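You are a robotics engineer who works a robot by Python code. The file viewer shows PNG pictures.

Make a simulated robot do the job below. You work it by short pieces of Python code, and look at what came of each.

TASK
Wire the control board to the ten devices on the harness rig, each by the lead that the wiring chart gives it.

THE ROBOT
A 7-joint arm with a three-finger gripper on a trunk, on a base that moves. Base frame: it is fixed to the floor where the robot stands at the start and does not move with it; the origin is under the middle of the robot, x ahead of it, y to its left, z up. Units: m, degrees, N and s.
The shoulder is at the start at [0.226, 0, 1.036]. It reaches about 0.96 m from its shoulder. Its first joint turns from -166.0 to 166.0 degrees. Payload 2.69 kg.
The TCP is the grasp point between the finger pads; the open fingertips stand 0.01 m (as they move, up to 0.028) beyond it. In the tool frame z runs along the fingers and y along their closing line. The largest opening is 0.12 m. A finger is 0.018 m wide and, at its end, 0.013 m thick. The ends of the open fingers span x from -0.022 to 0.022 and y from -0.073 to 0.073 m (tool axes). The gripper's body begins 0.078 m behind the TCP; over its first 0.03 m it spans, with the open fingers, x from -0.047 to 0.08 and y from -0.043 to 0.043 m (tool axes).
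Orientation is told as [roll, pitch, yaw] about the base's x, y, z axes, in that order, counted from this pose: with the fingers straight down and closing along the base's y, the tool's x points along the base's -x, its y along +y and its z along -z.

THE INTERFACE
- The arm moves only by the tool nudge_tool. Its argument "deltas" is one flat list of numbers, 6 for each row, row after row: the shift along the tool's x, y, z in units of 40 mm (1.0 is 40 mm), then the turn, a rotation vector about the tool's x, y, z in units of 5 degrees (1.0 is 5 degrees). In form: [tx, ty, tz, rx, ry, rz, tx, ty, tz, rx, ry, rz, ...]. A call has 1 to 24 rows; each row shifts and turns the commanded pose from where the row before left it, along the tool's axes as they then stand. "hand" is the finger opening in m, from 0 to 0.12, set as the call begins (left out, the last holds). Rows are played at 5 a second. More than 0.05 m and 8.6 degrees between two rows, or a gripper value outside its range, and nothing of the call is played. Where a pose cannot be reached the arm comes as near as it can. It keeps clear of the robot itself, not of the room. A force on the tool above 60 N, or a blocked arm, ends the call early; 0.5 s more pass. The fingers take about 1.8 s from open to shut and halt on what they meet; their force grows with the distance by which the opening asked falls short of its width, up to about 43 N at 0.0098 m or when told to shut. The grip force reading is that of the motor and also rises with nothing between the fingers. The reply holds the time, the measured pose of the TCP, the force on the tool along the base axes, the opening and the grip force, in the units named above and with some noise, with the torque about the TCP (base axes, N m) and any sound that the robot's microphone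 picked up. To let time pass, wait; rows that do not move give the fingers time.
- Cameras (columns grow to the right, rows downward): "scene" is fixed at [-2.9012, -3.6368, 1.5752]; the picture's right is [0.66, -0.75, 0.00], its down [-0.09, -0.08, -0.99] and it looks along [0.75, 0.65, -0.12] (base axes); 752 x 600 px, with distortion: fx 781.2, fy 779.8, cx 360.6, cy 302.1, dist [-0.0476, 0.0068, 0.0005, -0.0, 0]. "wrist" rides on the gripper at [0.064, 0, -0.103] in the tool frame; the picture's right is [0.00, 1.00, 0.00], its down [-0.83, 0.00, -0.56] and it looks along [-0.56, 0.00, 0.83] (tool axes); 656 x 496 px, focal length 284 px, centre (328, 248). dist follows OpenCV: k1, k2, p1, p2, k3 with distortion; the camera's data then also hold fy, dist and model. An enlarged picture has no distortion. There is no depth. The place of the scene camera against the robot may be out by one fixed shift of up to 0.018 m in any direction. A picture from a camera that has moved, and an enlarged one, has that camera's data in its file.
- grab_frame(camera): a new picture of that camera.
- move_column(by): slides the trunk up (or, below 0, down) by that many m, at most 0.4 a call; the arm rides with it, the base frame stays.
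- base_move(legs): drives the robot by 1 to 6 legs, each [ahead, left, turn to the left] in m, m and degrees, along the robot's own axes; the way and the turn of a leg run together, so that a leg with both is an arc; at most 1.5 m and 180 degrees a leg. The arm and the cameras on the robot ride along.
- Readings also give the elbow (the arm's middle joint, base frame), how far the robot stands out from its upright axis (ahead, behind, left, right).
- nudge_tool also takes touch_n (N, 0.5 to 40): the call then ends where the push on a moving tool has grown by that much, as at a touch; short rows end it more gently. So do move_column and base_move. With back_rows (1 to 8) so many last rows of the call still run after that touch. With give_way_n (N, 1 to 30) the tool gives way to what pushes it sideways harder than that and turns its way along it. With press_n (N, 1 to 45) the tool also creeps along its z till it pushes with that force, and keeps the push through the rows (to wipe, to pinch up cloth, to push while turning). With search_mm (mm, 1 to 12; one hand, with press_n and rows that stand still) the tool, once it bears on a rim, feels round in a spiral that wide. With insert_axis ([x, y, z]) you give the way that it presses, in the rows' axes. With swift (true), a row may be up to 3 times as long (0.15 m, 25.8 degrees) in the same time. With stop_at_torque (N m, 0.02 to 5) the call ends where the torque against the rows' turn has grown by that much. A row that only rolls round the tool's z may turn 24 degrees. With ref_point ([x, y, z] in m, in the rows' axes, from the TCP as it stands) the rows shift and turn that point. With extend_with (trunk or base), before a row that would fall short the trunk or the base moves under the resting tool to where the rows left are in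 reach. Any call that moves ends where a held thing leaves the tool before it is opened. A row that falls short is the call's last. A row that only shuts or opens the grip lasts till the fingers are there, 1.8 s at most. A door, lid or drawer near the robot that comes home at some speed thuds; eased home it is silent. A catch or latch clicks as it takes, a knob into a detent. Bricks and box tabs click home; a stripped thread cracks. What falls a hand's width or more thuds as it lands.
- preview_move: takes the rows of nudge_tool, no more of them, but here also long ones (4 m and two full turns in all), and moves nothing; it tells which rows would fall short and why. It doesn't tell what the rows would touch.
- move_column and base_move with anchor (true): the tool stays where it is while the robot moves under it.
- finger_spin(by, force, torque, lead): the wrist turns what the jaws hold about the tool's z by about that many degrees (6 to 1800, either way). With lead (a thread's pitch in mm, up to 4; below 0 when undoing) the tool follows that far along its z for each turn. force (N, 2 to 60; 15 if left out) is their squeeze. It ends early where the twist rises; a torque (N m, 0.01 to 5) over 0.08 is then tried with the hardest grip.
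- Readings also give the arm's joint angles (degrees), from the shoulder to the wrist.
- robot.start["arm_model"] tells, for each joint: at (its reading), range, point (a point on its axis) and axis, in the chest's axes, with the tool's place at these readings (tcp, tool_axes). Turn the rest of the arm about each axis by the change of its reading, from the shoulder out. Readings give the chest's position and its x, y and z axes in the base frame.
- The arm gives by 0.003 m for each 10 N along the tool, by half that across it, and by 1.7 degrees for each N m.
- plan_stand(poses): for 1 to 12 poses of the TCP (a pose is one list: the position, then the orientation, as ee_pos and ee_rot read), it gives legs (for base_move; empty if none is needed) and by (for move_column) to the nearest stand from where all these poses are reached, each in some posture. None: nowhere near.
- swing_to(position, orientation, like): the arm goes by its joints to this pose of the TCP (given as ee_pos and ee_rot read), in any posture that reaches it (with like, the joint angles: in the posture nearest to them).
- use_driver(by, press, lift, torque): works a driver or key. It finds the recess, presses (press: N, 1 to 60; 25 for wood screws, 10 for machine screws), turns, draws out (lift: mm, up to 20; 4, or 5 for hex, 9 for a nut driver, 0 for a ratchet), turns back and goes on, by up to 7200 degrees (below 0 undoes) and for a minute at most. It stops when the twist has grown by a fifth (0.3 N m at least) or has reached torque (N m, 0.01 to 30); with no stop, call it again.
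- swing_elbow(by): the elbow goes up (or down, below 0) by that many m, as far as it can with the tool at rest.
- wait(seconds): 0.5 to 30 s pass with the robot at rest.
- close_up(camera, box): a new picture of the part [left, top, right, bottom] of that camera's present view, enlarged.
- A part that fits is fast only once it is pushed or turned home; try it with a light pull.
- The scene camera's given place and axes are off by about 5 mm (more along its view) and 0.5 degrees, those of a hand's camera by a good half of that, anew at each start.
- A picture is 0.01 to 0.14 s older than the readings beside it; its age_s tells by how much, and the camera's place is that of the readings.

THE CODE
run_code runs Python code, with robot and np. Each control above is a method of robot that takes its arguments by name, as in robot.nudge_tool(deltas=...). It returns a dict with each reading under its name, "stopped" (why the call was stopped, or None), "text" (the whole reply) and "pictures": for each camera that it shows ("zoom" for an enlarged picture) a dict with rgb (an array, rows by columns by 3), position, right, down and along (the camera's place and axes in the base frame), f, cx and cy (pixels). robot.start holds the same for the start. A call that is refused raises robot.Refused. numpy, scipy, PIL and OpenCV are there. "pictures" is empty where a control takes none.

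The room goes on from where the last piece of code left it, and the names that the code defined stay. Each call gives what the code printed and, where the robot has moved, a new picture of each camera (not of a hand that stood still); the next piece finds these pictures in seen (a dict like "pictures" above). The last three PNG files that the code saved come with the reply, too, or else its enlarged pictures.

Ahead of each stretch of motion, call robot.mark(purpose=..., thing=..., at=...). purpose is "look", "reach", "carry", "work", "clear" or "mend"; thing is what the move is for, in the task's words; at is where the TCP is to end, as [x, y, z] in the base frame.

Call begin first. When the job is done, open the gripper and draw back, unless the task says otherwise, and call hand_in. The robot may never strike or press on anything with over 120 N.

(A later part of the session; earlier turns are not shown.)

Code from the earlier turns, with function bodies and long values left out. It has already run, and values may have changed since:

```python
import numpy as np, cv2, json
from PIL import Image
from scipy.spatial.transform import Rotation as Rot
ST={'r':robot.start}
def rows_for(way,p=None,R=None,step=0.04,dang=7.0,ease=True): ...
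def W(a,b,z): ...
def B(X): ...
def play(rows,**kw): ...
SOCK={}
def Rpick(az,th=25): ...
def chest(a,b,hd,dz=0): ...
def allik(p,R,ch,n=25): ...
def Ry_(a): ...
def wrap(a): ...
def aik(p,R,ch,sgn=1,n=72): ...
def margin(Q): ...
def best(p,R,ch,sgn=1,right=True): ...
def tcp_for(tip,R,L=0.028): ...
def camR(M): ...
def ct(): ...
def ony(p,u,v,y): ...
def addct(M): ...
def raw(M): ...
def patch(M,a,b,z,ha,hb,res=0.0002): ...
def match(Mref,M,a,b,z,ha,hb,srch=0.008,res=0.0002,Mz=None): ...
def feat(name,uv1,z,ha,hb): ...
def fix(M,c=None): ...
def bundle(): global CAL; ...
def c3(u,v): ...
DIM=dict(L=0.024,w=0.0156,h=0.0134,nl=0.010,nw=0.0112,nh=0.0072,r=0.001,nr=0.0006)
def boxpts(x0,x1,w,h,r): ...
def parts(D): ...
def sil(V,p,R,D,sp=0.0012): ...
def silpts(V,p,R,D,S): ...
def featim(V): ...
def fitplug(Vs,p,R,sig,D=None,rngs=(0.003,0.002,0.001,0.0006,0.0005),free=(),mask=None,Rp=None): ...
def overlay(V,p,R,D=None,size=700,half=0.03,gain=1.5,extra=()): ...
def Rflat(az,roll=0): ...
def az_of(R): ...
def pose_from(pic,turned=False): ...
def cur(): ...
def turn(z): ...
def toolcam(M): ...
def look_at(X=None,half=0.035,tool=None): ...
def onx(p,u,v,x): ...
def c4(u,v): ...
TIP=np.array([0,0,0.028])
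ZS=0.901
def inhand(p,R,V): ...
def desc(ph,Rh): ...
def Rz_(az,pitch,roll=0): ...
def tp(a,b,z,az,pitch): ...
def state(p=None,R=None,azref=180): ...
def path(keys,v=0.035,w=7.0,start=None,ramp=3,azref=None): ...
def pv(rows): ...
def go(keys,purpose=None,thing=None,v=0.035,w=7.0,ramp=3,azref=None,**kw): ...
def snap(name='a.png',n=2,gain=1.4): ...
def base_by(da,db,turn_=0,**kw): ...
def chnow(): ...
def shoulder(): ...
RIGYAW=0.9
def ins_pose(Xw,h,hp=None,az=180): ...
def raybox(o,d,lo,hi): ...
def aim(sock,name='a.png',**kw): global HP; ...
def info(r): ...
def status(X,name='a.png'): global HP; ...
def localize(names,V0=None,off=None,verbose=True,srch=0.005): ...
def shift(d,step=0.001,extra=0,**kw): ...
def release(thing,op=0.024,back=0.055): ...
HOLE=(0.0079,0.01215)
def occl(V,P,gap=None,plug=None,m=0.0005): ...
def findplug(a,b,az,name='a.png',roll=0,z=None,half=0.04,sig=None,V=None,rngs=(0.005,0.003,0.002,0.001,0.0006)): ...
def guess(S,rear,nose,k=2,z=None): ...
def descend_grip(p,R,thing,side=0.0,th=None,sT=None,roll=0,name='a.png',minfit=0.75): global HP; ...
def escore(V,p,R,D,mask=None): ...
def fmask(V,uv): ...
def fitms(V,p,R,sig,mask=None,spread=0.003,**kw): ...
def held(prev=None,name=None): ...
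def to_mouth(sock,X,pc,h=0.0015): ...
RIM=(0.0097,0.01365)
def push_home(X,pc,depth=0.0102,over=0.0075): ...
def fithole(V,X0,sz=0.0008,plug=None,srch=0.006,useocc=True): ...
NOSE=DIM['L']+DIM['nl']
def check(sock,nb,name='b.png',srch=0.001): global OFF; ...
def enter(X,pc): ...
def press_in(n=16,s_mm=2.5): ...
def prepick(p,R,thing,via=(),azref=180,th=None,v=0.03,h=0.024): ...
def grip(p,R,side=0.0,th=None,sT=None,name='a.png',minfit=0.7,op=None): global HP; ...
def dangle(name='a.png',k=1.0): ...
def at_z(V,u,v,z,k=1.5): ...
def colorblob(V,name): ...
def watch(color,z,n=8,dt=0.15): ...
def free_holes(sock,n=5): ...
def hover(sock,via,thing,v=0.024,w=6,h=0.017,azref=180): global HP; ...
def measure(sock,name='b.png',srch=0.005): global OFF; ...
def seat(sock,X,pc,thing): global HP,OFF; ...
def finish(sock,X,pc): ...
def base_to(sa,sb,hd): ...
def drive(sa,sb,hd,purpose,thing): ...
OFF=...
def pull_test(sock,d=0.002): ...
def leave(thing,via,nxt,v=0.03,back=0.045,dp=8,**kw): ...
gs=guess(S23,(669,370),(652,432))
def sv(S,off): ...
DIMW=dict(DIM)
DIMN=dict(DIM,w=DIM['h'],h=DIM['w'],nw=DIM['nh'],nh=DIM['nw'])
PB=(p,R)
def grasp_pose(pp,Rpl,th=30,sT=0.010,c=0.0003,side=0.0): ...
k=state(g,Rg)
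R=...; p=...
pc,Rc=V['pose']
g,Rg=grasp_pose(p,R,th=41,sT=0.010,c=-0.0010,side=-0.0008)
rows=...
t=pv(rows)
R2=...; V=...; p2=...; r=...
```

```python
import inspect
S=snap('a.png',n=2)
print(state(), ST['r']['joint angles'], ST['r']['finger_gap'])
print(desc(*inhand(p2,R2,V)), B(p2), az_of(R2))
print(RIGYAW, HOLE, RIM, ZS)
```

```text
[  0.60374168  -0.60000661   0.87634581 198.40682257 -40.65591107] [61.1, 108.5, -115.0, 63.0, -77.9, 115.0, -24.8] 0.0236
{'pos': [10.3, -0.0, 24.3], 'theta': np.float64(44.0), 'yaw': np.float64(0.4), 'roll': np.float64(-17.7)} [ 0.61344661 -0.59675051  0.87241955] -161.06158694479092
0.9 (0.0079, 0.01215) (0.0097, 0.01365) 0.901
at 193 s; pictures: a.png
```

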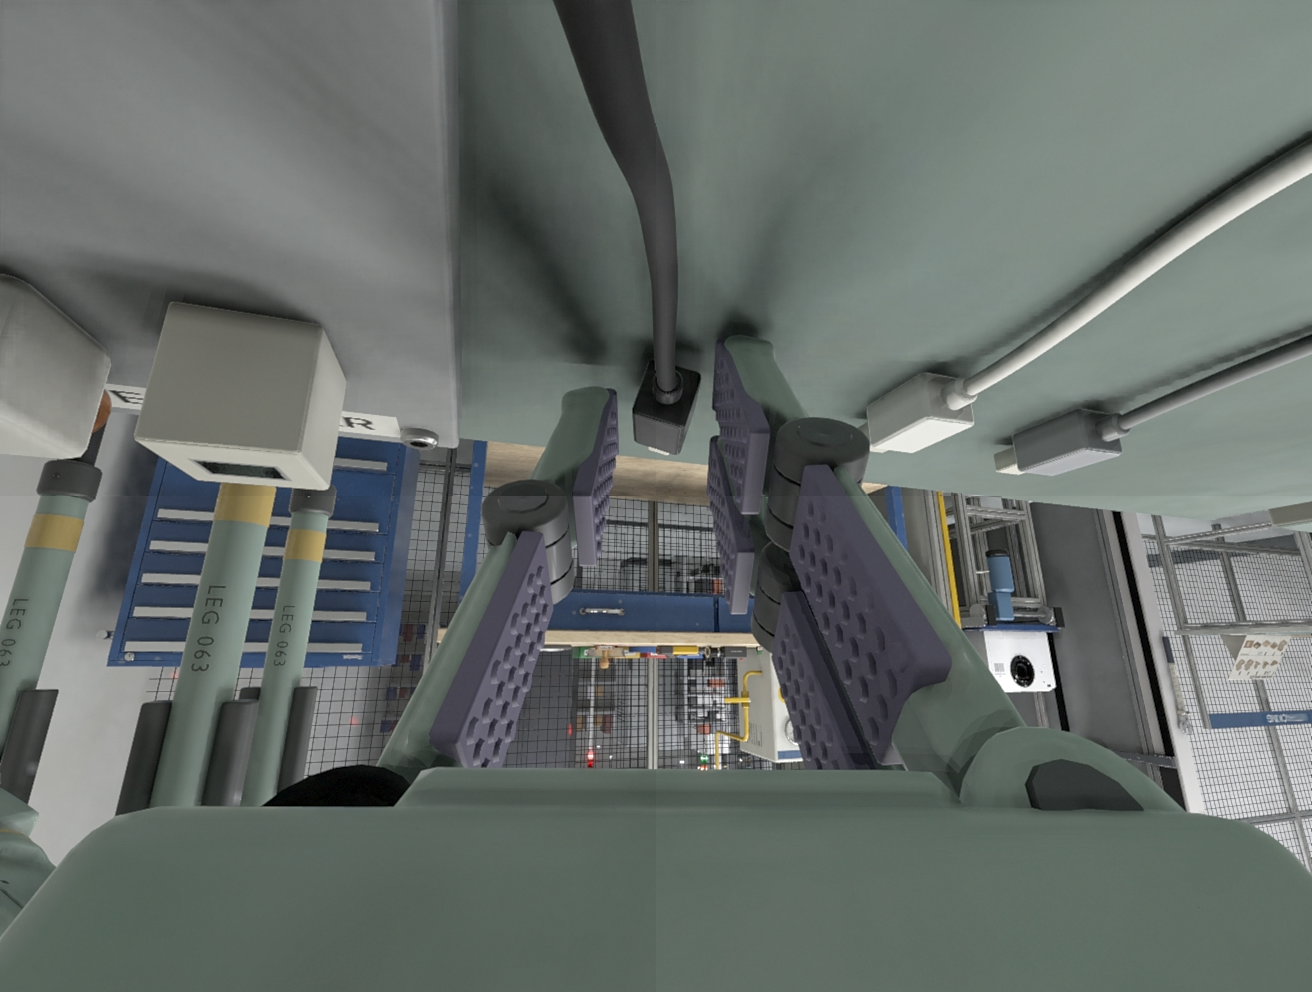

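```python
robot.mark(purpose='reach',thing='black lead, second plug',at=cur()[0].round(4).tolist())
ph,Rh=inhand(p2,R2,V)
r=play(np.zeros((1,6)),hand=0.004); print(info(r))
th=np.radians(42); Rh=np.c_[[-np.cos(th),0,np.sin(th)],[0,1,0],[-np.sin(th),0,-np.cos(th)]]; ph[1]=-0.0003
V=look_at(tool=[0.004,0,0.028],half=0.026); pc,Rc=V['pose']
p,R,D,inf=fitms(V,pc+Rc@ph,Rc@Rh,[.002,.0005,.002,.05,.08,.05],spread=0.003); HP=inhand(p,R,V); print('in hand',desc(*HP),round(inf['inl'],2),round(inf['score'],2))
Image.fromarray(overlay(V,p,R,size=800,gain=1.8)).save('a.png')
```

```text
({'time_s': 193.8, 'wrist_force': [-0.2, -1.3, 2.3], 'mean force': [-0.26, -0.52, 2.3], 'moment': [-0.02, 0.03, 0.03], 'finger_gap': 0.0144, 'grip_force': 40.1}, [])
in hand {'pos': [9.0, -0.3, 23.2], 'theta': np.float64(39.9), 'yaw': np.float64(0.4), 'roll': np.float64(-0.8)} 0.8 0.62
at 194 s; pictures: scene, wrist, a.png
```

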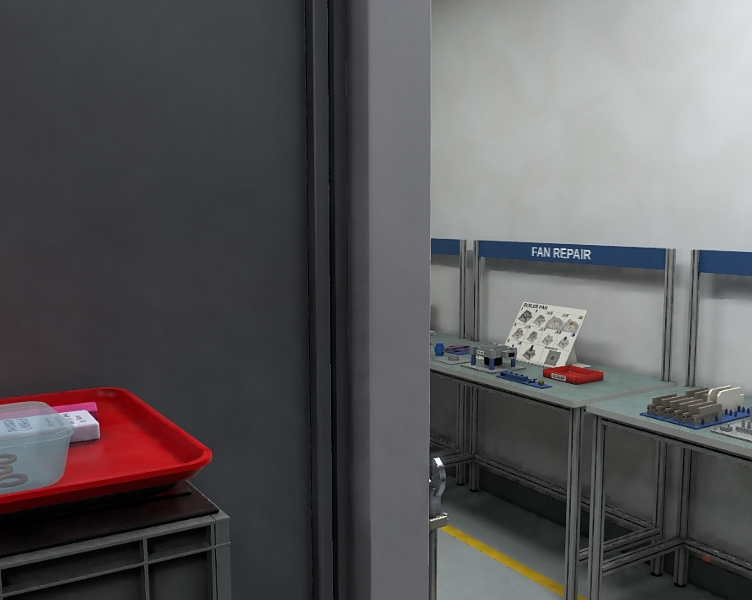

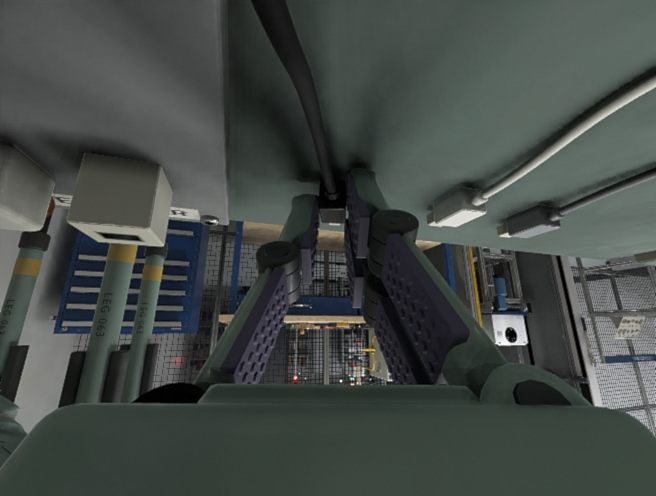

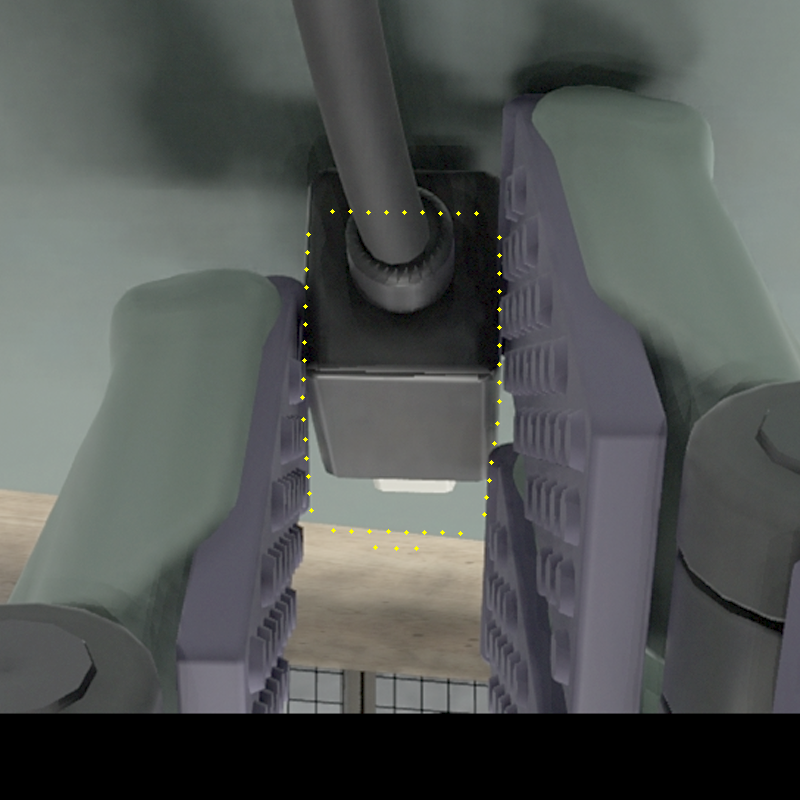

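```python
p0=pc+Rc@ph-V['down']*0.003
p,R,D,inf=fitms(V,p0,Rc@Rh,[.002,.0005,.002,.05,.08,.05],spread=0.0015); HP=inhand(p,R,V); print('in hand',desc(*HP),round(inf['inl'],2),round(inf['score'],2),B(p))
im=overlay(V,p,R,size=800,gain=1.8)
p3,R3,D3,inf=fitplug([V],p,R,[.002,.0005,.002,.05,.08,.05],rngs=(0.001,0.0006,0.0005),free=('w',)); print(desc(*inhand(p3,R3,V)),D3,inf['inl'])
Image.fromarray(np.hstack([im,overlay(V,p3,R3,size=800,gain=1.8)])).save('a.png')
```

```text
in hand {'pos': [12.0, -0.2, 22.7], 'theta': np.float64(44.9), 'yaw': np.float64(0.8), 'roll': np.float64(-2.0)} 0.92 0.62 [ 0.61587072 -0.59601029  0.87206212]
{'pos': [12.0, -0.2, 22.7], 'theta': np.float64(45.1), 'yaw': np.float64(1.0), 'roll': np.float64(-2.5)} {'L': 0.023265, 'w': np.float64(0.013393895258891878), 'h': 0.015642, 'nl': 0.010098000000000001, 'nw': 0.0063360000000000005, 'nh': 0.010889999999999999, 'r': 0.001, 'nr': 0.0006} 0.9736842105263158
at 194 s; pictures: a.png
```

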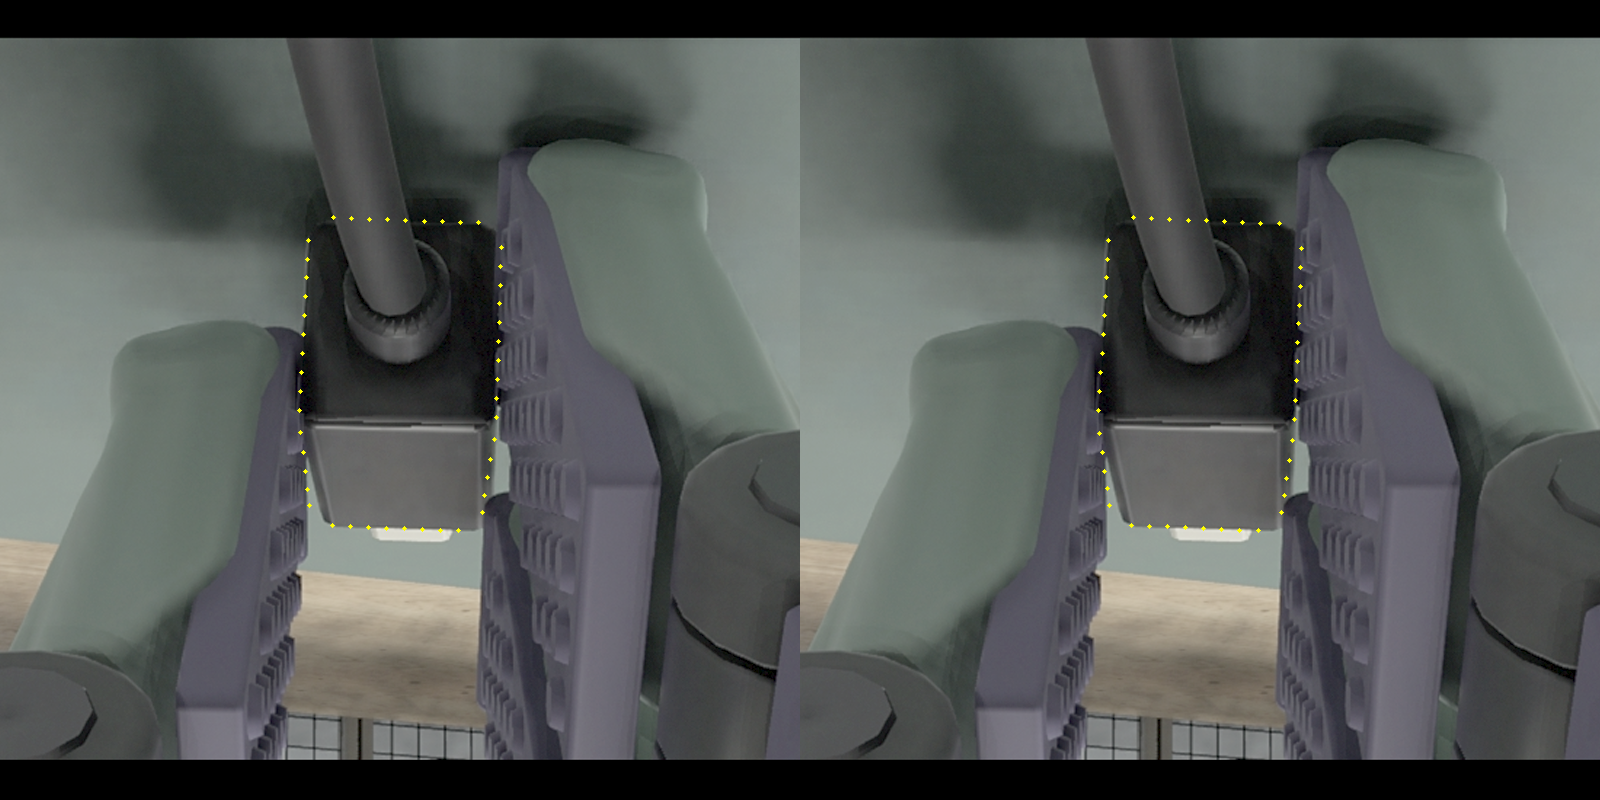

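```python
g,Rg=ins_pose(W(*(SOCK['FAN']+OFF)),0.017,az=270); print(state(g,Rg,270), list(SOCK))
keys=[(0.610,-0.598,0.915,198,-33),(0.66,-0.56,1.05,212,-5),(0.745,-0.47,1.14,240,25)]
rows,poses=path(keys,0.028,6,azref=200); print(len(rows),pv(rows))
k=state(g,Rg,270); rows2,_=path([(0.81,-0.38,1.07,262,43),(k[0],k[1],k[2]+0.02,k[3],k[4]),k],0.028,6,start=poses[-1],azref=250); print(pv(np.vstack([rows,rows2])))
r=go(keys,'carry','black lead, second plug to FAN',v=0.028,w=6,azref=200)
S=snap('a.png',n=2)
```

```text
[  0.8270191   -0.32067802   0.93827546 270.9         45.06017512] ['X1', 'X2', 'X3', 'X4', 'X5', 'X6', 'X7', 'X8', 'X9', 'X10', 'PUMP', 'GAS VALVE', 'FAN', 'SPARK UNIT', 'DIVERTER', 'PRESSURE SWITCH', 'FLOW SENSOR', 'RETURN SENSOR', 'OVERHEAT STAT', 'WATER METER']
16 every row is in reach
every row is in reach
16 rows; t 197.5 tip [  0.7467  -0.4718   1.1363 239.6129  24.781 ] F [0.7, -0.5, -0.4] gap 0.0144 39.4 q [63.9, 114.6, -71.9, 46.7, -58.1, 109.0, -59.8]  []
at 197 s; pictures: scene, wrist, a.png
```

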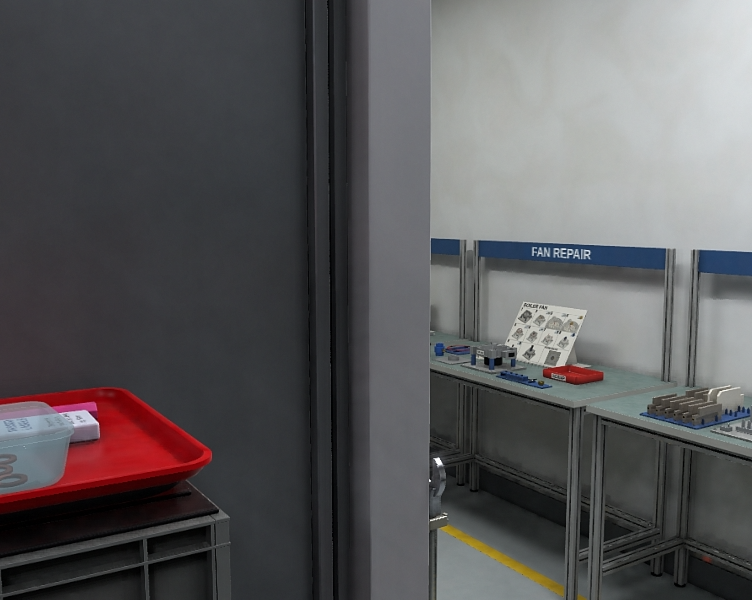

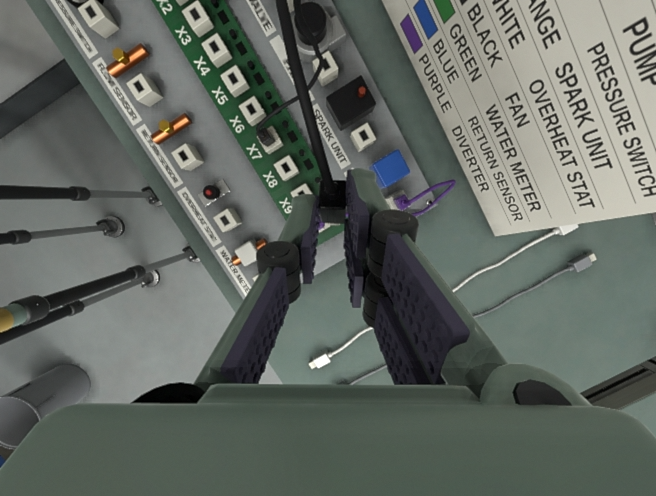

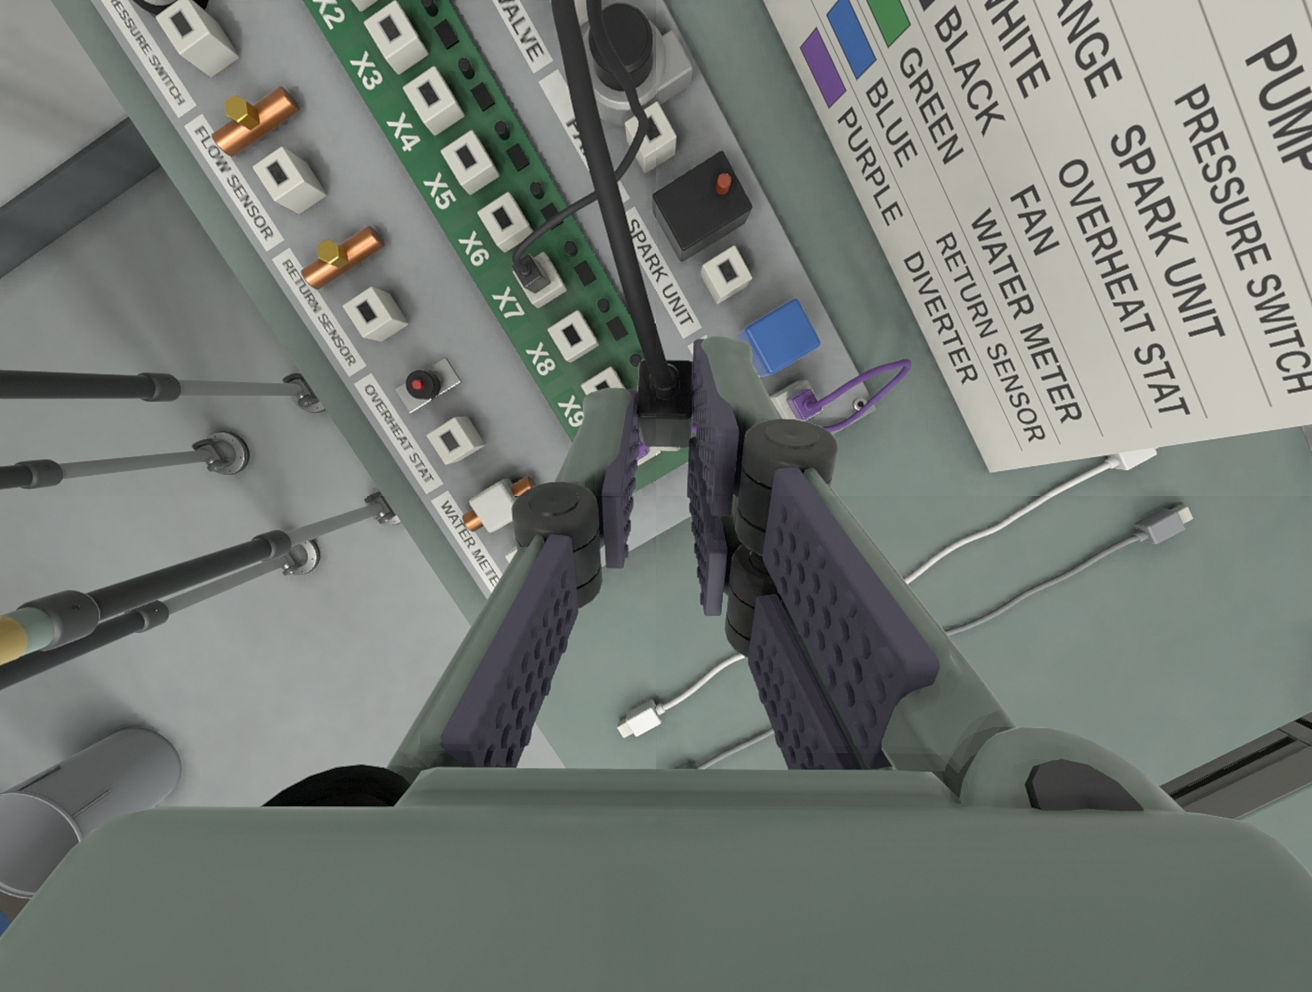

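```python
AZ=270
def ins_pose(Xw,h,hp=None,az=None):
    """tool pose with the nose's tip h over the socket's mouth Xw (base frame)"""
    az=AZ if az is None else az
    ph,Rh=hp or HP
    Rpl=Rflat(az+RIGYAW)@Ry_(np.pi/2)
    th=np.arctan2(Rh[2,0],-Rh[0,0]); Rh2=np.c_[[-np.cos(th),0,np.sin(th)],[0,1,0],[-np.sin(th),0,-np.cos(th)]]
    R=Rpl@Rh2.T; return Xw+[0,0,h]-R@(ph+Rh[:,0]*NOSE),R
def hover(sock,via,thing,v=0.024,w=6,h=0.017,azref=None,refit=True):
    global HP
    if refit: HP=held()
    g,Rg=ins_pose(W(*(SOCK[sock]+OFF)),h); k=state(g,Rg,AZ)
    keys=[list(x) for x in via]+[(k[0],k[1],k[2]+0.018,k[3],k[4]),k]
    return go(keys,'carry',thing,v=v,w=w,azref=azref or AZ)
def leave(thing,via,nxt,v=0.03,back=0.045,dp=8,**kw):
    p,R=cur(); k=state(p-R[:,2]*back+[0,0,0.006],R,AZ); k[4]-=dp
    t=pv(path([k]+list(via),v,azref=AZ)[0])
    if not t.startswith('every'): print('NOT RUN',t); return None
    release(thing)
    return go([k]+list(via),'reach',nxt,v=v,azref=AZ,**kw)
HP=held(name='a.png')
o=localize(['X5','X6','X8','SPARK UNIT','RETURN SENSOR','OVERHEAT STAT','FLOW SENSOR'])
print(OFF)
```

```text
in hand {'pos': [11.2, -0.3, 24.6], 'theta': np.float64(44.2), 'yaw': np.float64(2.2), 'roll': np.float64(-1.8)} 0.93 0.77
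offset mm [ 1.2 -4.2 -0.5] sd/0.1mm [0.04 0.06 0.15] [('X5', 0.96, np.float64(0.31)), ('X6', 0.93, np.float64(0.12)), ('X8', 0.88, np.float64(0.28)), ('SPARK UNIT', 0.88, np.float64(0.36)), ('RETURN SENSOR', 0.92, np.float64(0.05)), ('OVERHEAT STAT', 1.0, np.float64(0.56)), ('FLOW SENSOR', 0.96, np.float64(0.38))]
[ 0.00017239 -0.00351983 -0.00081592]
at 197 s; pictures: a.png
```

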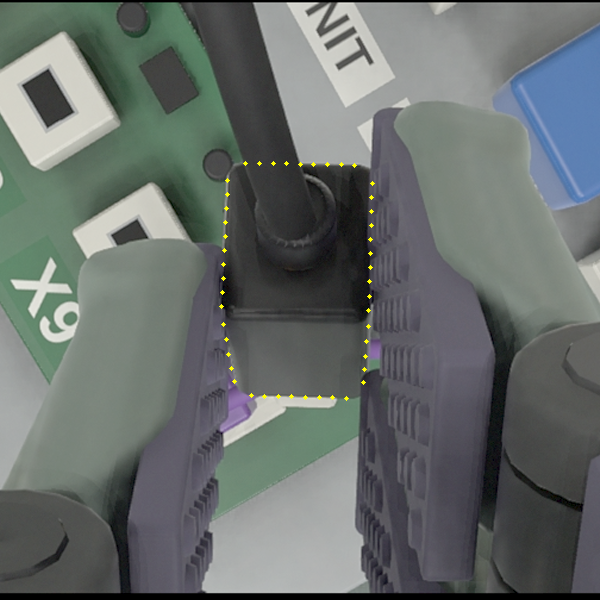

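```python
OFF=(OFF+o)/2
r=hover('FAN',[(0.825,-0.385,1.06,263,41)],'black lead, second plug to FAN',refit=False,azref=250)
S=snap('a.png',n=2)
print(free_holes('FAN'))
X,pc=measure('FAN')
```

```text
14 rows; t 200.6 tip [  0.8278  -0.3199   0.9388 271.2707  45.9505] F [-0.2, 0.3, 0.1] gap 0.014 40.2 q [49.7, 92.1, -76.5, 45.6, -51.1, 101.0, -85.4]  []
['X6', 'X5', 'X8', 'X4', 'X3']
offset mm [ 2.2 -3.1 -2. ] sd/0.1mm [0.09 0.18 0.23] [('X6', 1.0, np.float64(0.25)), ('X5', 1.0, np.float64(0.09)), ('X4', 1.0, np.float64(0.09)), ('X3', 0.99, np.float64(0.26))]
in hand {'pos': [11.3, -0.4, 25.1], 'theta': np.float64(41.5), 'yaw': np.float64(1.1), 'roll': np.float64(-0.3)} 0.88 | hole [ 0.8287 -0.3158  0.899 ] vs map [ 1.7 -3.4 -2. ] fit 0.5 | nose-hole mm [-0.7  0.1 16.7] axis [ 0.025 -0.045 -0.999]
at 201 s; pictures: scene, wrist, a.png, b.png
```

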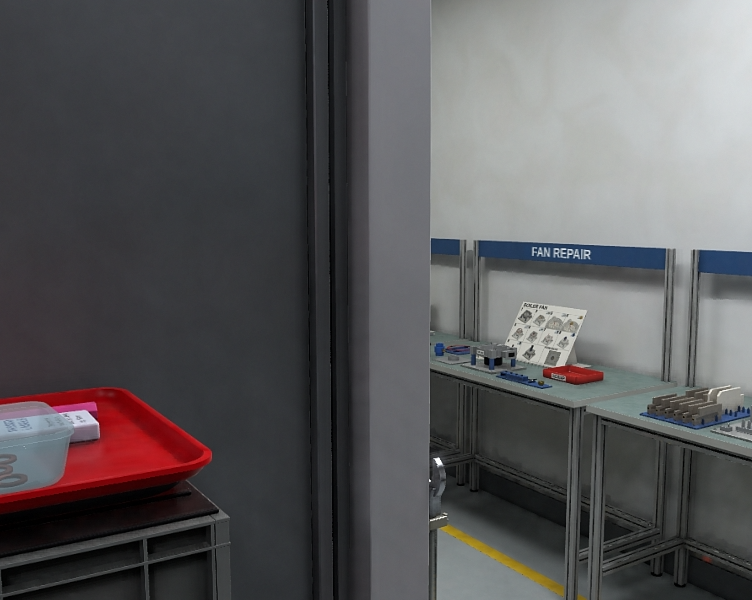

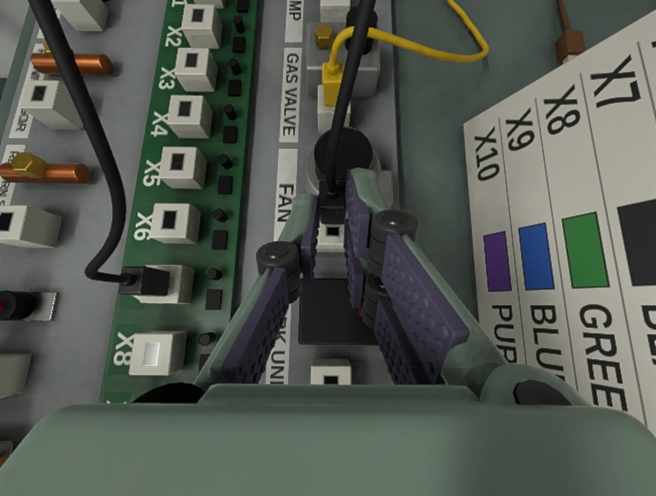

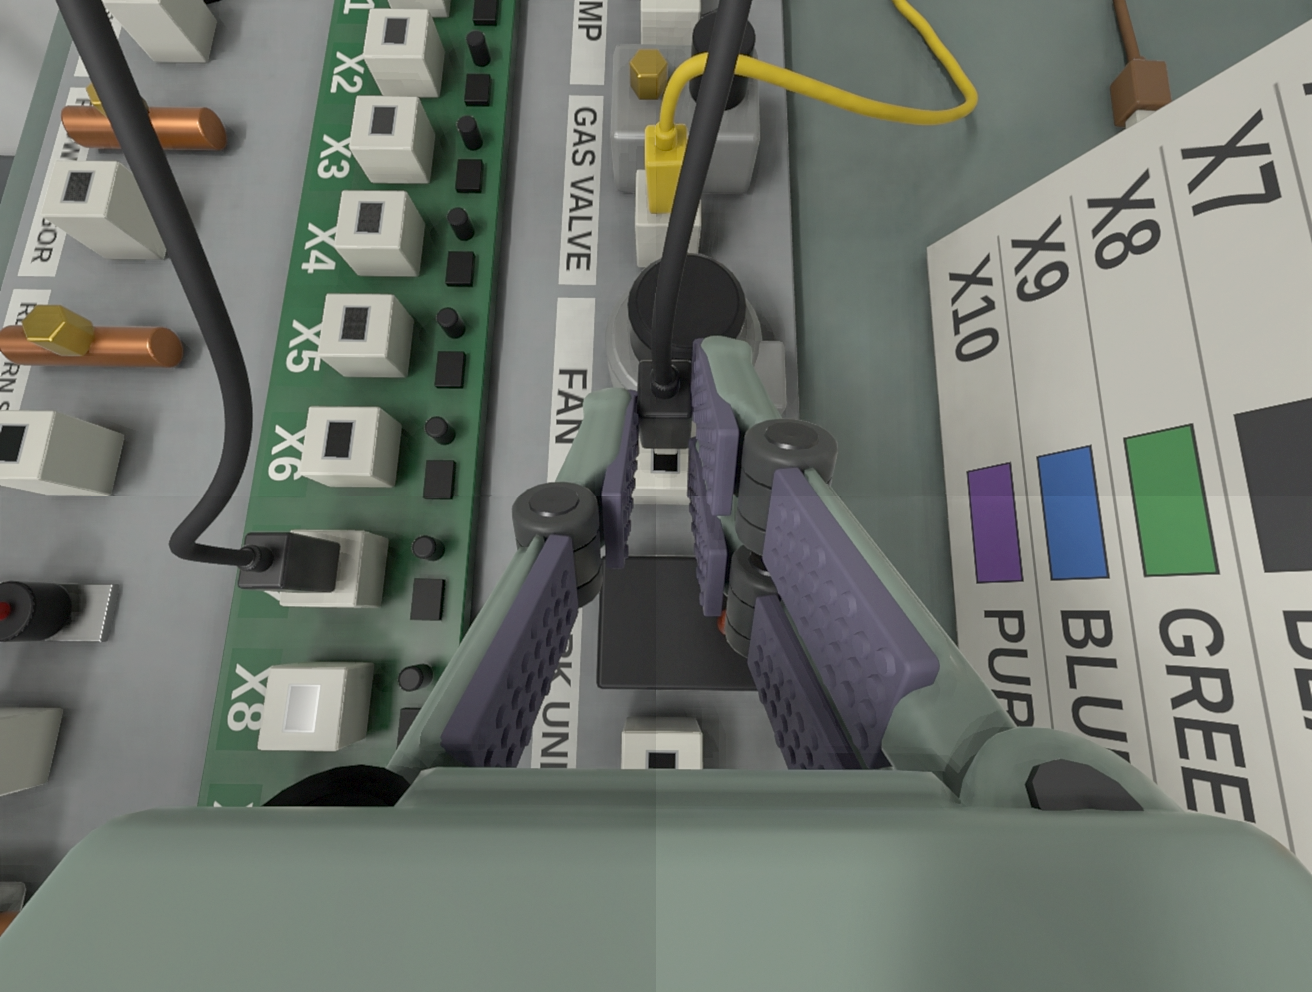

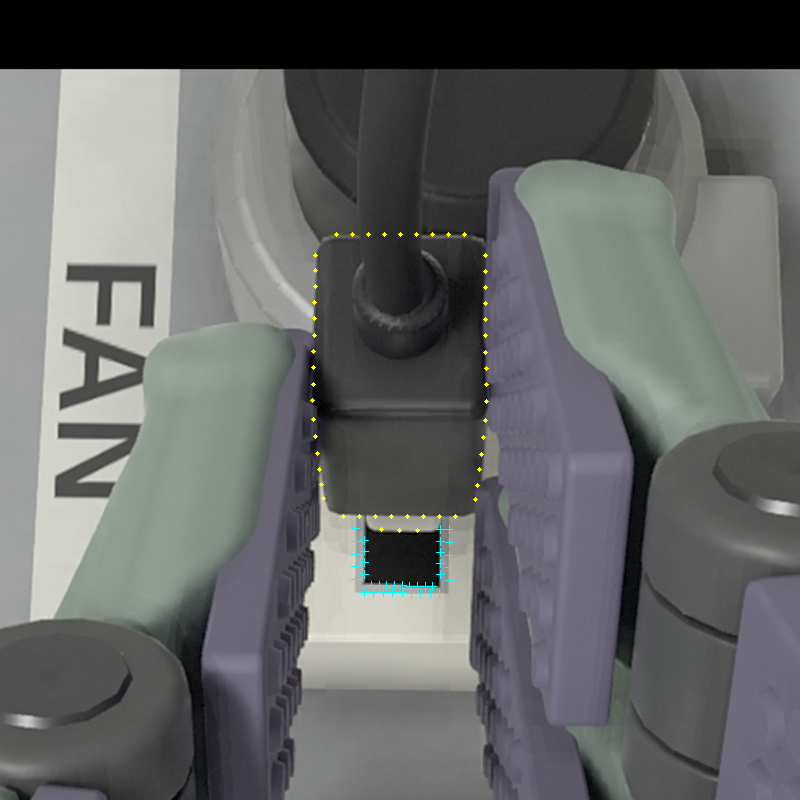

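```python
print(seat('FAN',X,pc,'black lead into FAN'))
```

```text
in hand {'pos': [11.2, -0.4, 25.1], 'theta': np.float64(41.7), 'yaw': np.float64(0.7), 'roll': np.float64(0.3)} 0.96 | hole [ 0.8286 -0.3156  0.8991] vs map [ 1.5 -3.2 -1.9] fit 0.18 | nose-hole mm [ 0.1 -2.4  6.1] axis [ 0.013 -0.001 -1.   ]
mouth F [-0.3, -0.7, 4.3] 
({'time_s': 207.1, 'wrist_force': [-0.6, 0.7, 1.3], 'mean force': [0.62, -0.92, 7.72], 'moment': [0.06, 0.1, 0.06], 'finger_gap': 0.014, 'grip_force': 39.8, 'stopped': 'stopped in row 3: it sank and bears again, or is held from two sides; the commanded pose is now the measured one'}, ['the tool went since the first touch: [-0.0009, -0.0021, -0.009]', 'heard: snap', 'stopped in row 3: it sank and bears again, or is held from two sides; the commanded pose is now the measured one']) moved [ -1.2  -3.3 -11.4]
pull: force [-3.3, 1.63, -5.62] gap 0.014 []
SEATED FAN
True
at 208 s; pictures: scene, wrist, b.png, c.png
```

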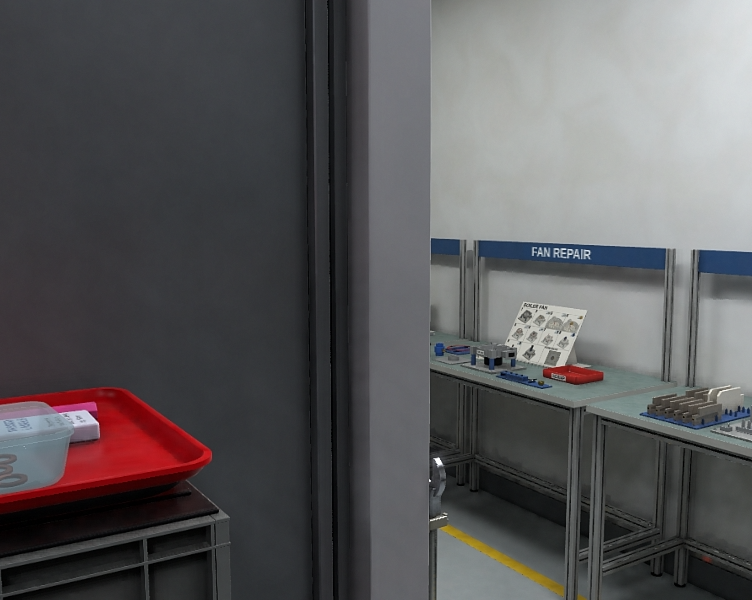

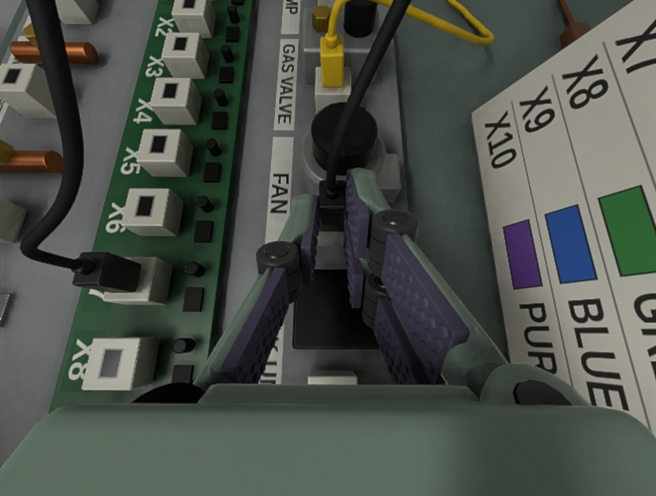

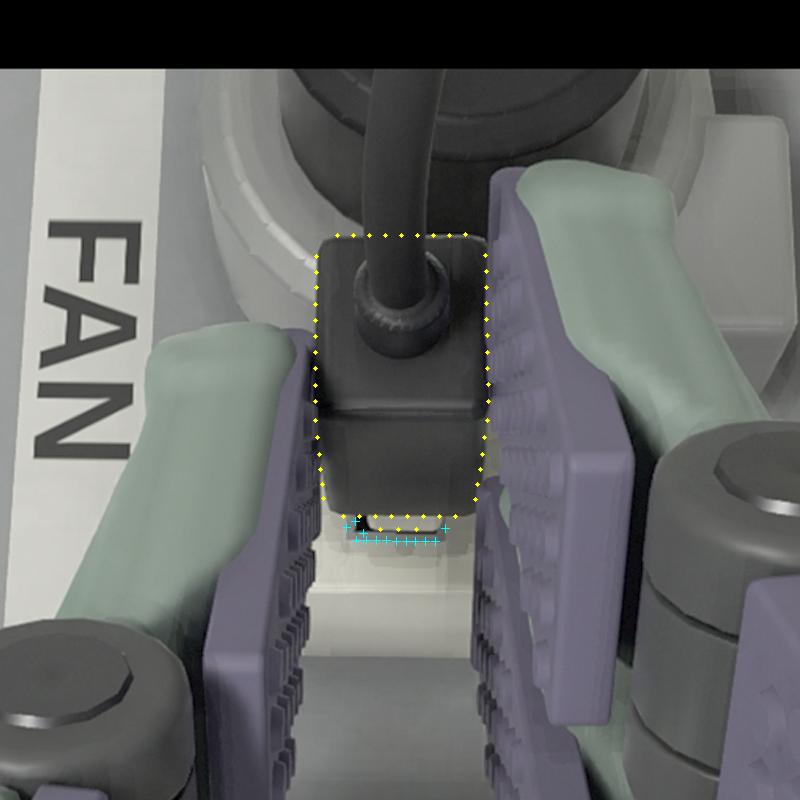

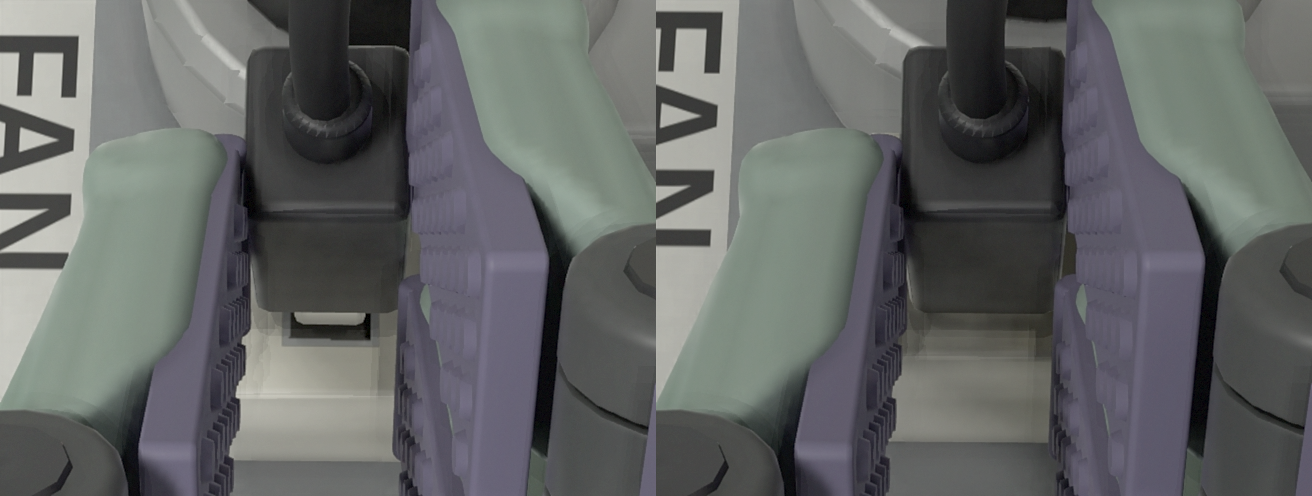

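```python
DIM.update(DIMW)
th=np.radians(31); HPN=(np.array([0.0112,-0.0003,0.028]),np.c_[[-np.cos(th),0,np.sin(th)],[0,1,0],[-np.sin(th),0,-np.cos(th)]])
def insp(s,h=-0.01): return ins_pose(W(*(SOCK[s]+OFF)),h,hp=HPN,az=180)
P={'pickO':tp(0.69,0.21,0.873,180,-32),'SPARK':insp('SPARK UNIT'),'pick2':tp(0.77,-0.605,0.873,190,-32),'X5':insp('X5')}
print(shoulder())
for st in [(0.217,-0.2,0),(0.18,-0.2,0),(0.15,-0.2,0),(0.2,-0.1,0),(0.17,-0.12,0),(0.215,0.07,0),(0.15,-0.28,0)]:
    ch=chest(*st); out=[]
    for k,(p,R) in P.items():
        m,q=best(p,R,ch); out.append((k,round(float(m)),None if q is None else q.round().astype(int).tolist()))
    print(st,out)
```

```text
[ 0.21730331 -0.20119367  1.03807   ]
(0.217, -0.2, 0) [('pickO', 20, [-3, 92, -83, 88, -56, 95, 95]), ('SPARK', -1, [74, 20, -21, 148, -127, 108, -7]), ('pick2', 3, [77, 109, -104, 78, -76, 112, -14]), ('X5', -99, None)]
(0.18, -0.2, 0) [('pickO', 18, [-3, 95, -87, 81, -54, 96, 88]), ('SPARK', 3, [67, 22, -19, 144, -132, 105, -8]), ('pick2', 3, [70, 108, -107, 69, -76, 112, -17]), ('X5', -99, None)]
(0.15, -0.2, 0) [('pickO', 16, [-4, 95, -87, 75, -55, 99, 84]), ('SPARK', 7, [62, 23, -19, 140, -136, 103, -8]), ('pick2', 4, [63, 109, -114, 61, -72, 110, -20]), ('X5', -99, None)]
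(0.2, -0.1, 0) [('pickO', 19, [13, 93, -84, 101, -54, 96, 92]), ('SPARK', 16, [87, 29, -28, 131, -119, 99, -14]), ('pick2', 5, [68, 106, -114, 50, -80, 110, -35]), ('X5', -99, None)]
(0.17, -0.12, 0) [('pickO', 18, [9, 95, -86, 93, -52, 96, 86]), ('SPARK', 15, [79, 29, -26, 132, -125, 99, -12]), ('pick2', 6, [62, 107, -119, 46, -76, 109, -35]), ('X5', -99, None)]
(0.215, 0.07, 0) [('pickO', 17, [41, 95, -83, 121, -50, 98, 83]), ('SPARK', 46, [118, 67, -68, 101, -84, 61, -27]), ('pick2', -99, None), ('X5', 14, [117, 31, -38, 133, -100, 100, -19])]
(0.15, -0.28, 0) [('pickO', 15, [-19, 98, -94, 55, -50, 99, 78]), ('SPARK', -2, [43, 19, -11, 149, -149, 108, -4]), ('pick2', 3, [66, 109, -106, 75, -70, 112, -5]), ('X5', -99, None)]
at 208 s; pictures: none, as the robot has not moved
```

```python
res=[]
for a in np.arange(0.08,0.27,0.03):
  for b in np.arange(-0.2,0.08,0.04):
    for dz in (-0.1,0,0.1,0.2):
        ch=chest(a,b,0,dz); m=[best(p,R,ch)[0] for p,R in P.values()]
        res.append((round(min(m),1),round(a,2),round(b,2),dz,np.round(m).tolist()))
res.sort(reverse=True)
for x in res[:14]: print(x)
print([x for x in res if x[3]==0][:6])
print(ST['r']['text'])
print({k:v for k,v in robot.start.items() if k not in('pictures','arm_model')}['text'][:1500])
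```

```text
(np.float64(5.4), np.float64(0.23), np.float64(-0.04), 0.2, [33.0, 32.0, 21.0, 5.0])
(np.float64(5.1), np.float64(0.26), np.float64(-0.04), 0.2, [32.0, 30.0, 22.0, 5.0])
(np.float64(3.0), np.float64(0.26), np.float64(0.0), 0.1, [24.0, 31.0, 17.0, 3.0])
(np.float64(1.1), np.float64(0.2), np.float64(-0.08), 0.2, [31.0, 27.0, 20.0, 1.0])
(np.float64(0.7), np.float64(0.26), np.float64(0.0), 0, [20.0, 29.0, 10.0, 1.0])
(np.float64(0.2), np.float64(0.23), np.float64(-0.08), 0.2, [32.0, 25.0, 21.0, 0.0])
(np.float64(-0.1), np.float64(0.26), np.float64(-0.08), 0.2, [34.0, 23.0, 21.0, -0.0])
(np.float64(-0.7), np.float64(0.11), np.float64(-0.16), 0.2, [28.0, 25.0, 14.0, -1.0])
(np.float64(-1.5), np.float64(0.23), np.float64(-0.04), -0.1, [12.0, 26.0, 2.0, -1.0])
(np.float64(-1.8), np.float64(0.26), np.float64(-0.04), -0.1, [15.0, 25.0, 0.0, -2.0])
(np.float64(-1.9), np.float64(0.17), np.float64(-0.12), 0.2, [30.0, 24.0, 19.0, -2.0])
(-99, np.float64(0.26), np.float64(0.08), 0.2, [22.0, 42.0, -99.0, 18.0])
(-99, np.float64(0.26), np.float64(0.08), 0.1, [17.0, 42.0, -99.0, 16.0])
(-99, np.float64(0.26), np.float64(0.08), 0, [17.0, 44.0, -99.0, 15.0])
[(np.float64(0.7), np.float64(0.26), np.float64(0.0), 0, [20.0, 29.0, 10.0, 1.0]), (-99, np.float64(0.26), np.float64(0.08), 0, [17.0, 44.0, -99.0, 15.0]), (-99, np.float64(0.26), np.float64(0.04), 0, [18.0, 37.0, -99.0, 8.0]), (-99, np.float64(0.26), np.float64(-0.04), 0, [21.0, 22.0, 7.0, -99.0]), (-99, np.float64(0.26), np.float64(-0.08), 0, [22.0, 15.0, 5.0, -99.0]), (-99, np.float64(0.26), np.float64(-0.12), 0, [21.0, 8.0, 5.0, -99.0])]
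time_s: 208.1
ee_pos: [0.6798, -0.5841, 0.9326]
ee_rot: [0.4, 51.1, -107.3]
wrist_force: [-3.4, 1.5, -5.6]
mean force: [-3.3, 1.63, -5.62]
moment: [-0.12, 0.19, 0.09]
finger_gap: 0.014
grip_force: 40.1
joint angles: [50.1, 88.0, -75.5, 44.0, -50.0, 100.5, -87.8]
elbow: [0.3123, -0.5805, 1.035]
joints allow a turn about the tool's z of: [280.0, -90.0]
trunk travel left (down, up): [-0.615, -0.002]
robot x, y, heading: [-0.0745, -0.1937, -17.4]
stands out: [0.877, 0.306, 0.306, 0.385]
chest position: [0.0477, -0.2294, 1.0381]
chest axes: [[0.9544, -0.2985, -0.0003], [0.2985, 0.9544, 0.0], [0.0003, -0.0001, 1.0]]
time_s: 0.0
ee_pos: [0.5929, 0.2249, 1.0012]
ee_rot: [0.0, 0.0, 0.0]
wrist_force: [0.6, 1.2, -1.0]
moment: [0.01, -0.01, -0.01]
finger_gap: 0.12
grip_force: 0.0
joint angles: [22.1, 95.7, -63.4, 109.2, 105.1, -112.9, 91.5]
elbow: [0.567, -0.1068, 1.0857]
trunk travel left (down, up): [-0.613, 0.001]
robot x, y, heading: [0.0001, -0.0006, -0.1]
stands out: [0.656, 0.306, 0.306, 0.306]
chest position: [0.1265, -0.0006, 1.036]
chest axes: [[1.0, 0.0, 0.0], [0.0, 1.0, 0.0], [0.0, 0.0, 1.0]]
at 208 s; pictures: none, as the robot has not moved
```

```python
def chs(sa,sb,hd=0): return chest(sa-0.2265*np.cos(np.radians(hd)),sb-0.2265*np.sin(np.radians(hd)),hd)
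print(chs(0.2173,-0.2012,0.9)[0],chnow()[0])
def scan(P,stands):
    for st in stands:
        ch=chs(*st); out=[]
        for k,(p,R) in P.items():
            m,q=best(p,R,ch); out.append((k,round(float(m)),None if q is None else q.round().astype(int).tolist()))
        print(st,out)
scan(P,[(0.217,-0.2,0),(0.25,-0.2,0),(0.25,-0.25,0),(0.25,0,0),(0.215,0.07,0),(0.3,0.07,0),(0.3,-0.1,0)])
res=[]
for a in np.arange(0.14,0.42,0.02):
  for b in np.arange(-0.36,0.12,0.03):
        ch=chs(a,b); m=[best(p,R,ch)[0] for p,R in P.values()]
        res.append((round(float(min(m)),1),round(float(a),2),round(float(b),2),np.round(m).tolist()))
res.sort(reverse=True)
for x in res[:8]: print(x)
```

```text
[ 0.04771084 -0.22935089  1.036     ] [ 0.0477 -0.2294  1.0381]
(0.217, -0.2, 0) [('pickO', -99, None), ('SPARK', 31, [87, 81, -82, 116, -126, 49, 37]), ('pick2', -99, None), ('X5', 2, [88, 107, -93, 145, -145, 52, 86])]
(0.25, -0.2, 0) [('pickO', 8, [-23, 104, -126, 31, -27, 107, 50]), ('SPARK', 25, [92, 85, -85, 122, -126, 47, 40]), ('pick2', -99, None), ('X5', -99, None)]
(0.25, -0.25, 0) [('pickO', -99, None), ('SPARK', 20, [89, 92, -89, 127, -133, 47, 55]), ('pick2', -99, None), ('X5', -99, None)]
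(0.25, 0, 0) [('pickO', 9, [17, 101, -95, 73, -51, 106, 59]), ('SPARK', 51, [87, 60, -55, 94, -110, 64, -12]), ('pick2', -99, None), ('X5', 17, [69, 29, -23, 130, -131, 98, -11])]
(0.215, 0.07, 0) [('pickO', 8, [21, 105, -102, 69, -48, 106, 48]), ('SPARK', 49, [76, 63, -43, 73, -110, 66, -27]), ('pick2', -99, None), ('X5', 31, [108, 78, -81, 116, -103, 45, 7])]
(0.3, 0.07, 0) [('pickO', 12, [31, 101, -92, 92, -51, 103, 63]), ('SPARK', 50, [93, 63, -55, 87, -101, 65, -24]), ('pick2', -99, None), ('X5', 22, [124, 87, -86, 125, -91, 36, 1])]
(0.3, -0.1, 0) [('pickO', 12, [7, 98, -91, 74, -52, 103, 71]), ('SPARK', 30, [104, 81, -82, 117, -108, 43, 15]), ('pick2', -99, None), ('X5', -2, [58, 19, -16, 149, -138, 108, -5])]
(-99.0, 0.4, 0.09, [14.0, 48.0, -99.0, 19.0])
(-99.0, 0.4, 0.06, [14.0, 47.0, -99.0, 13.0])
(-99.0, 0.4, 0.03, [15.0, 41.0, -99.0, 8.0])
(-99.0, 0.4, 0.0, [16.0, 35.0, -99.0, 3.0])
(-99.0, 0.4, -0.03, [18.0, 30.0, -99.0, -2.0])
(-99.0, 0.4, -0.06, [18.0, 25.0, -99.0, -99.0])
(-99.0, 0.4, -0.09, [17.0, 20.0, 7.0, -99.0])
(-99.0, 0.4, -0.12, [18.0, 15.0, 6.0, -99.0])
at 208 s; pictures: none, as the robot has not moved
```

```python
P['pick2']=tp(0.75,-0.605,0.873,195,-32)
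scan(P,[(0.28,0.05,0),(0.29,-0.25,0),(0.29,-0.28,0),(0.31,-0.22,0),(0.37,0.1,0)])
r=leave('black lead',[(0.80,-0.385,1.07,255,28),(0.72,-0.26,1.15,212,5),(0.64,-0.10,1.12,182,-15)],'orange lead, near plug')
AZ=180
if r is not None:
    S0=snap('b.png',n=2)
    r=drive(0.28,0.05,0,'reach','orange lead, near plug')
    S=snap('a.png',n=2)
```

```text
(0.28, 0.05, 0) [('pickO', 10, [27, 100, -92, 86, -52, 105, 62]), ('SPARK', 50, [90, 61, -53, 88, -105, 65, -21]), ('pick2', -99, None), ('X5', 21, [120, 90, -88, 126, -97, 33, 9])]
(0.29, -0.25, 0) [('pickO', 10, [-26, 103, -118, 32, -34, 105, 57]), ('SPARK', 14, [95, 96, -90, 133, -134, 44, 60]), ('pick2', 4, [51, 108, -117, 52, -70, 111, -22]), ('X5', -99, None)]
(0.29, -0.28, 0) [('pickO', -99, None), ('SPARK', 12, [92, 99, -92, 135, -138, 46, 69]), ('pick2', 3, [52, 109, -114, 58, -70, 112, -17]), ('X5', -99, None)]
(0.31, -0.22, 0) [('pickO', 12, [-14, 99, -97, 52, -48, 103, 69]), ('SPARK', 14, [48, 26, -15, 133, -146, 100, -7]), ('pick2', 4, [55, 109, -119, 53, -70, 110, -25]), ('X5', -99, None)]
(0.37, 0.1, 0) [('pickO', 14, [42, 99, -88, 109, -50, 101, 70]), ('SPARK', 49, [102, 64, -58, 88, -92, 65, -29]), ('pick2', -99, None), ('X5', 22, [135, 90, -88, 125, -72, 34, -19])]
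NOT RUN would fall short: row 17, 18, 19 (row 17: joint 2, 6 at its end (1 is at the shoulder); short by 0.017 m and 4.0 degrees; no clear posture reaches the last pose from here; it does with the base 0.1 m ahead and 0.0 to the left; it does with the tool turned by [14.0, -4.0, -4.0] degrees about the base axes; with extend_with the robot looks for a place from which the rows are in reach)
at 208 s; pictures: scene, wrist
```

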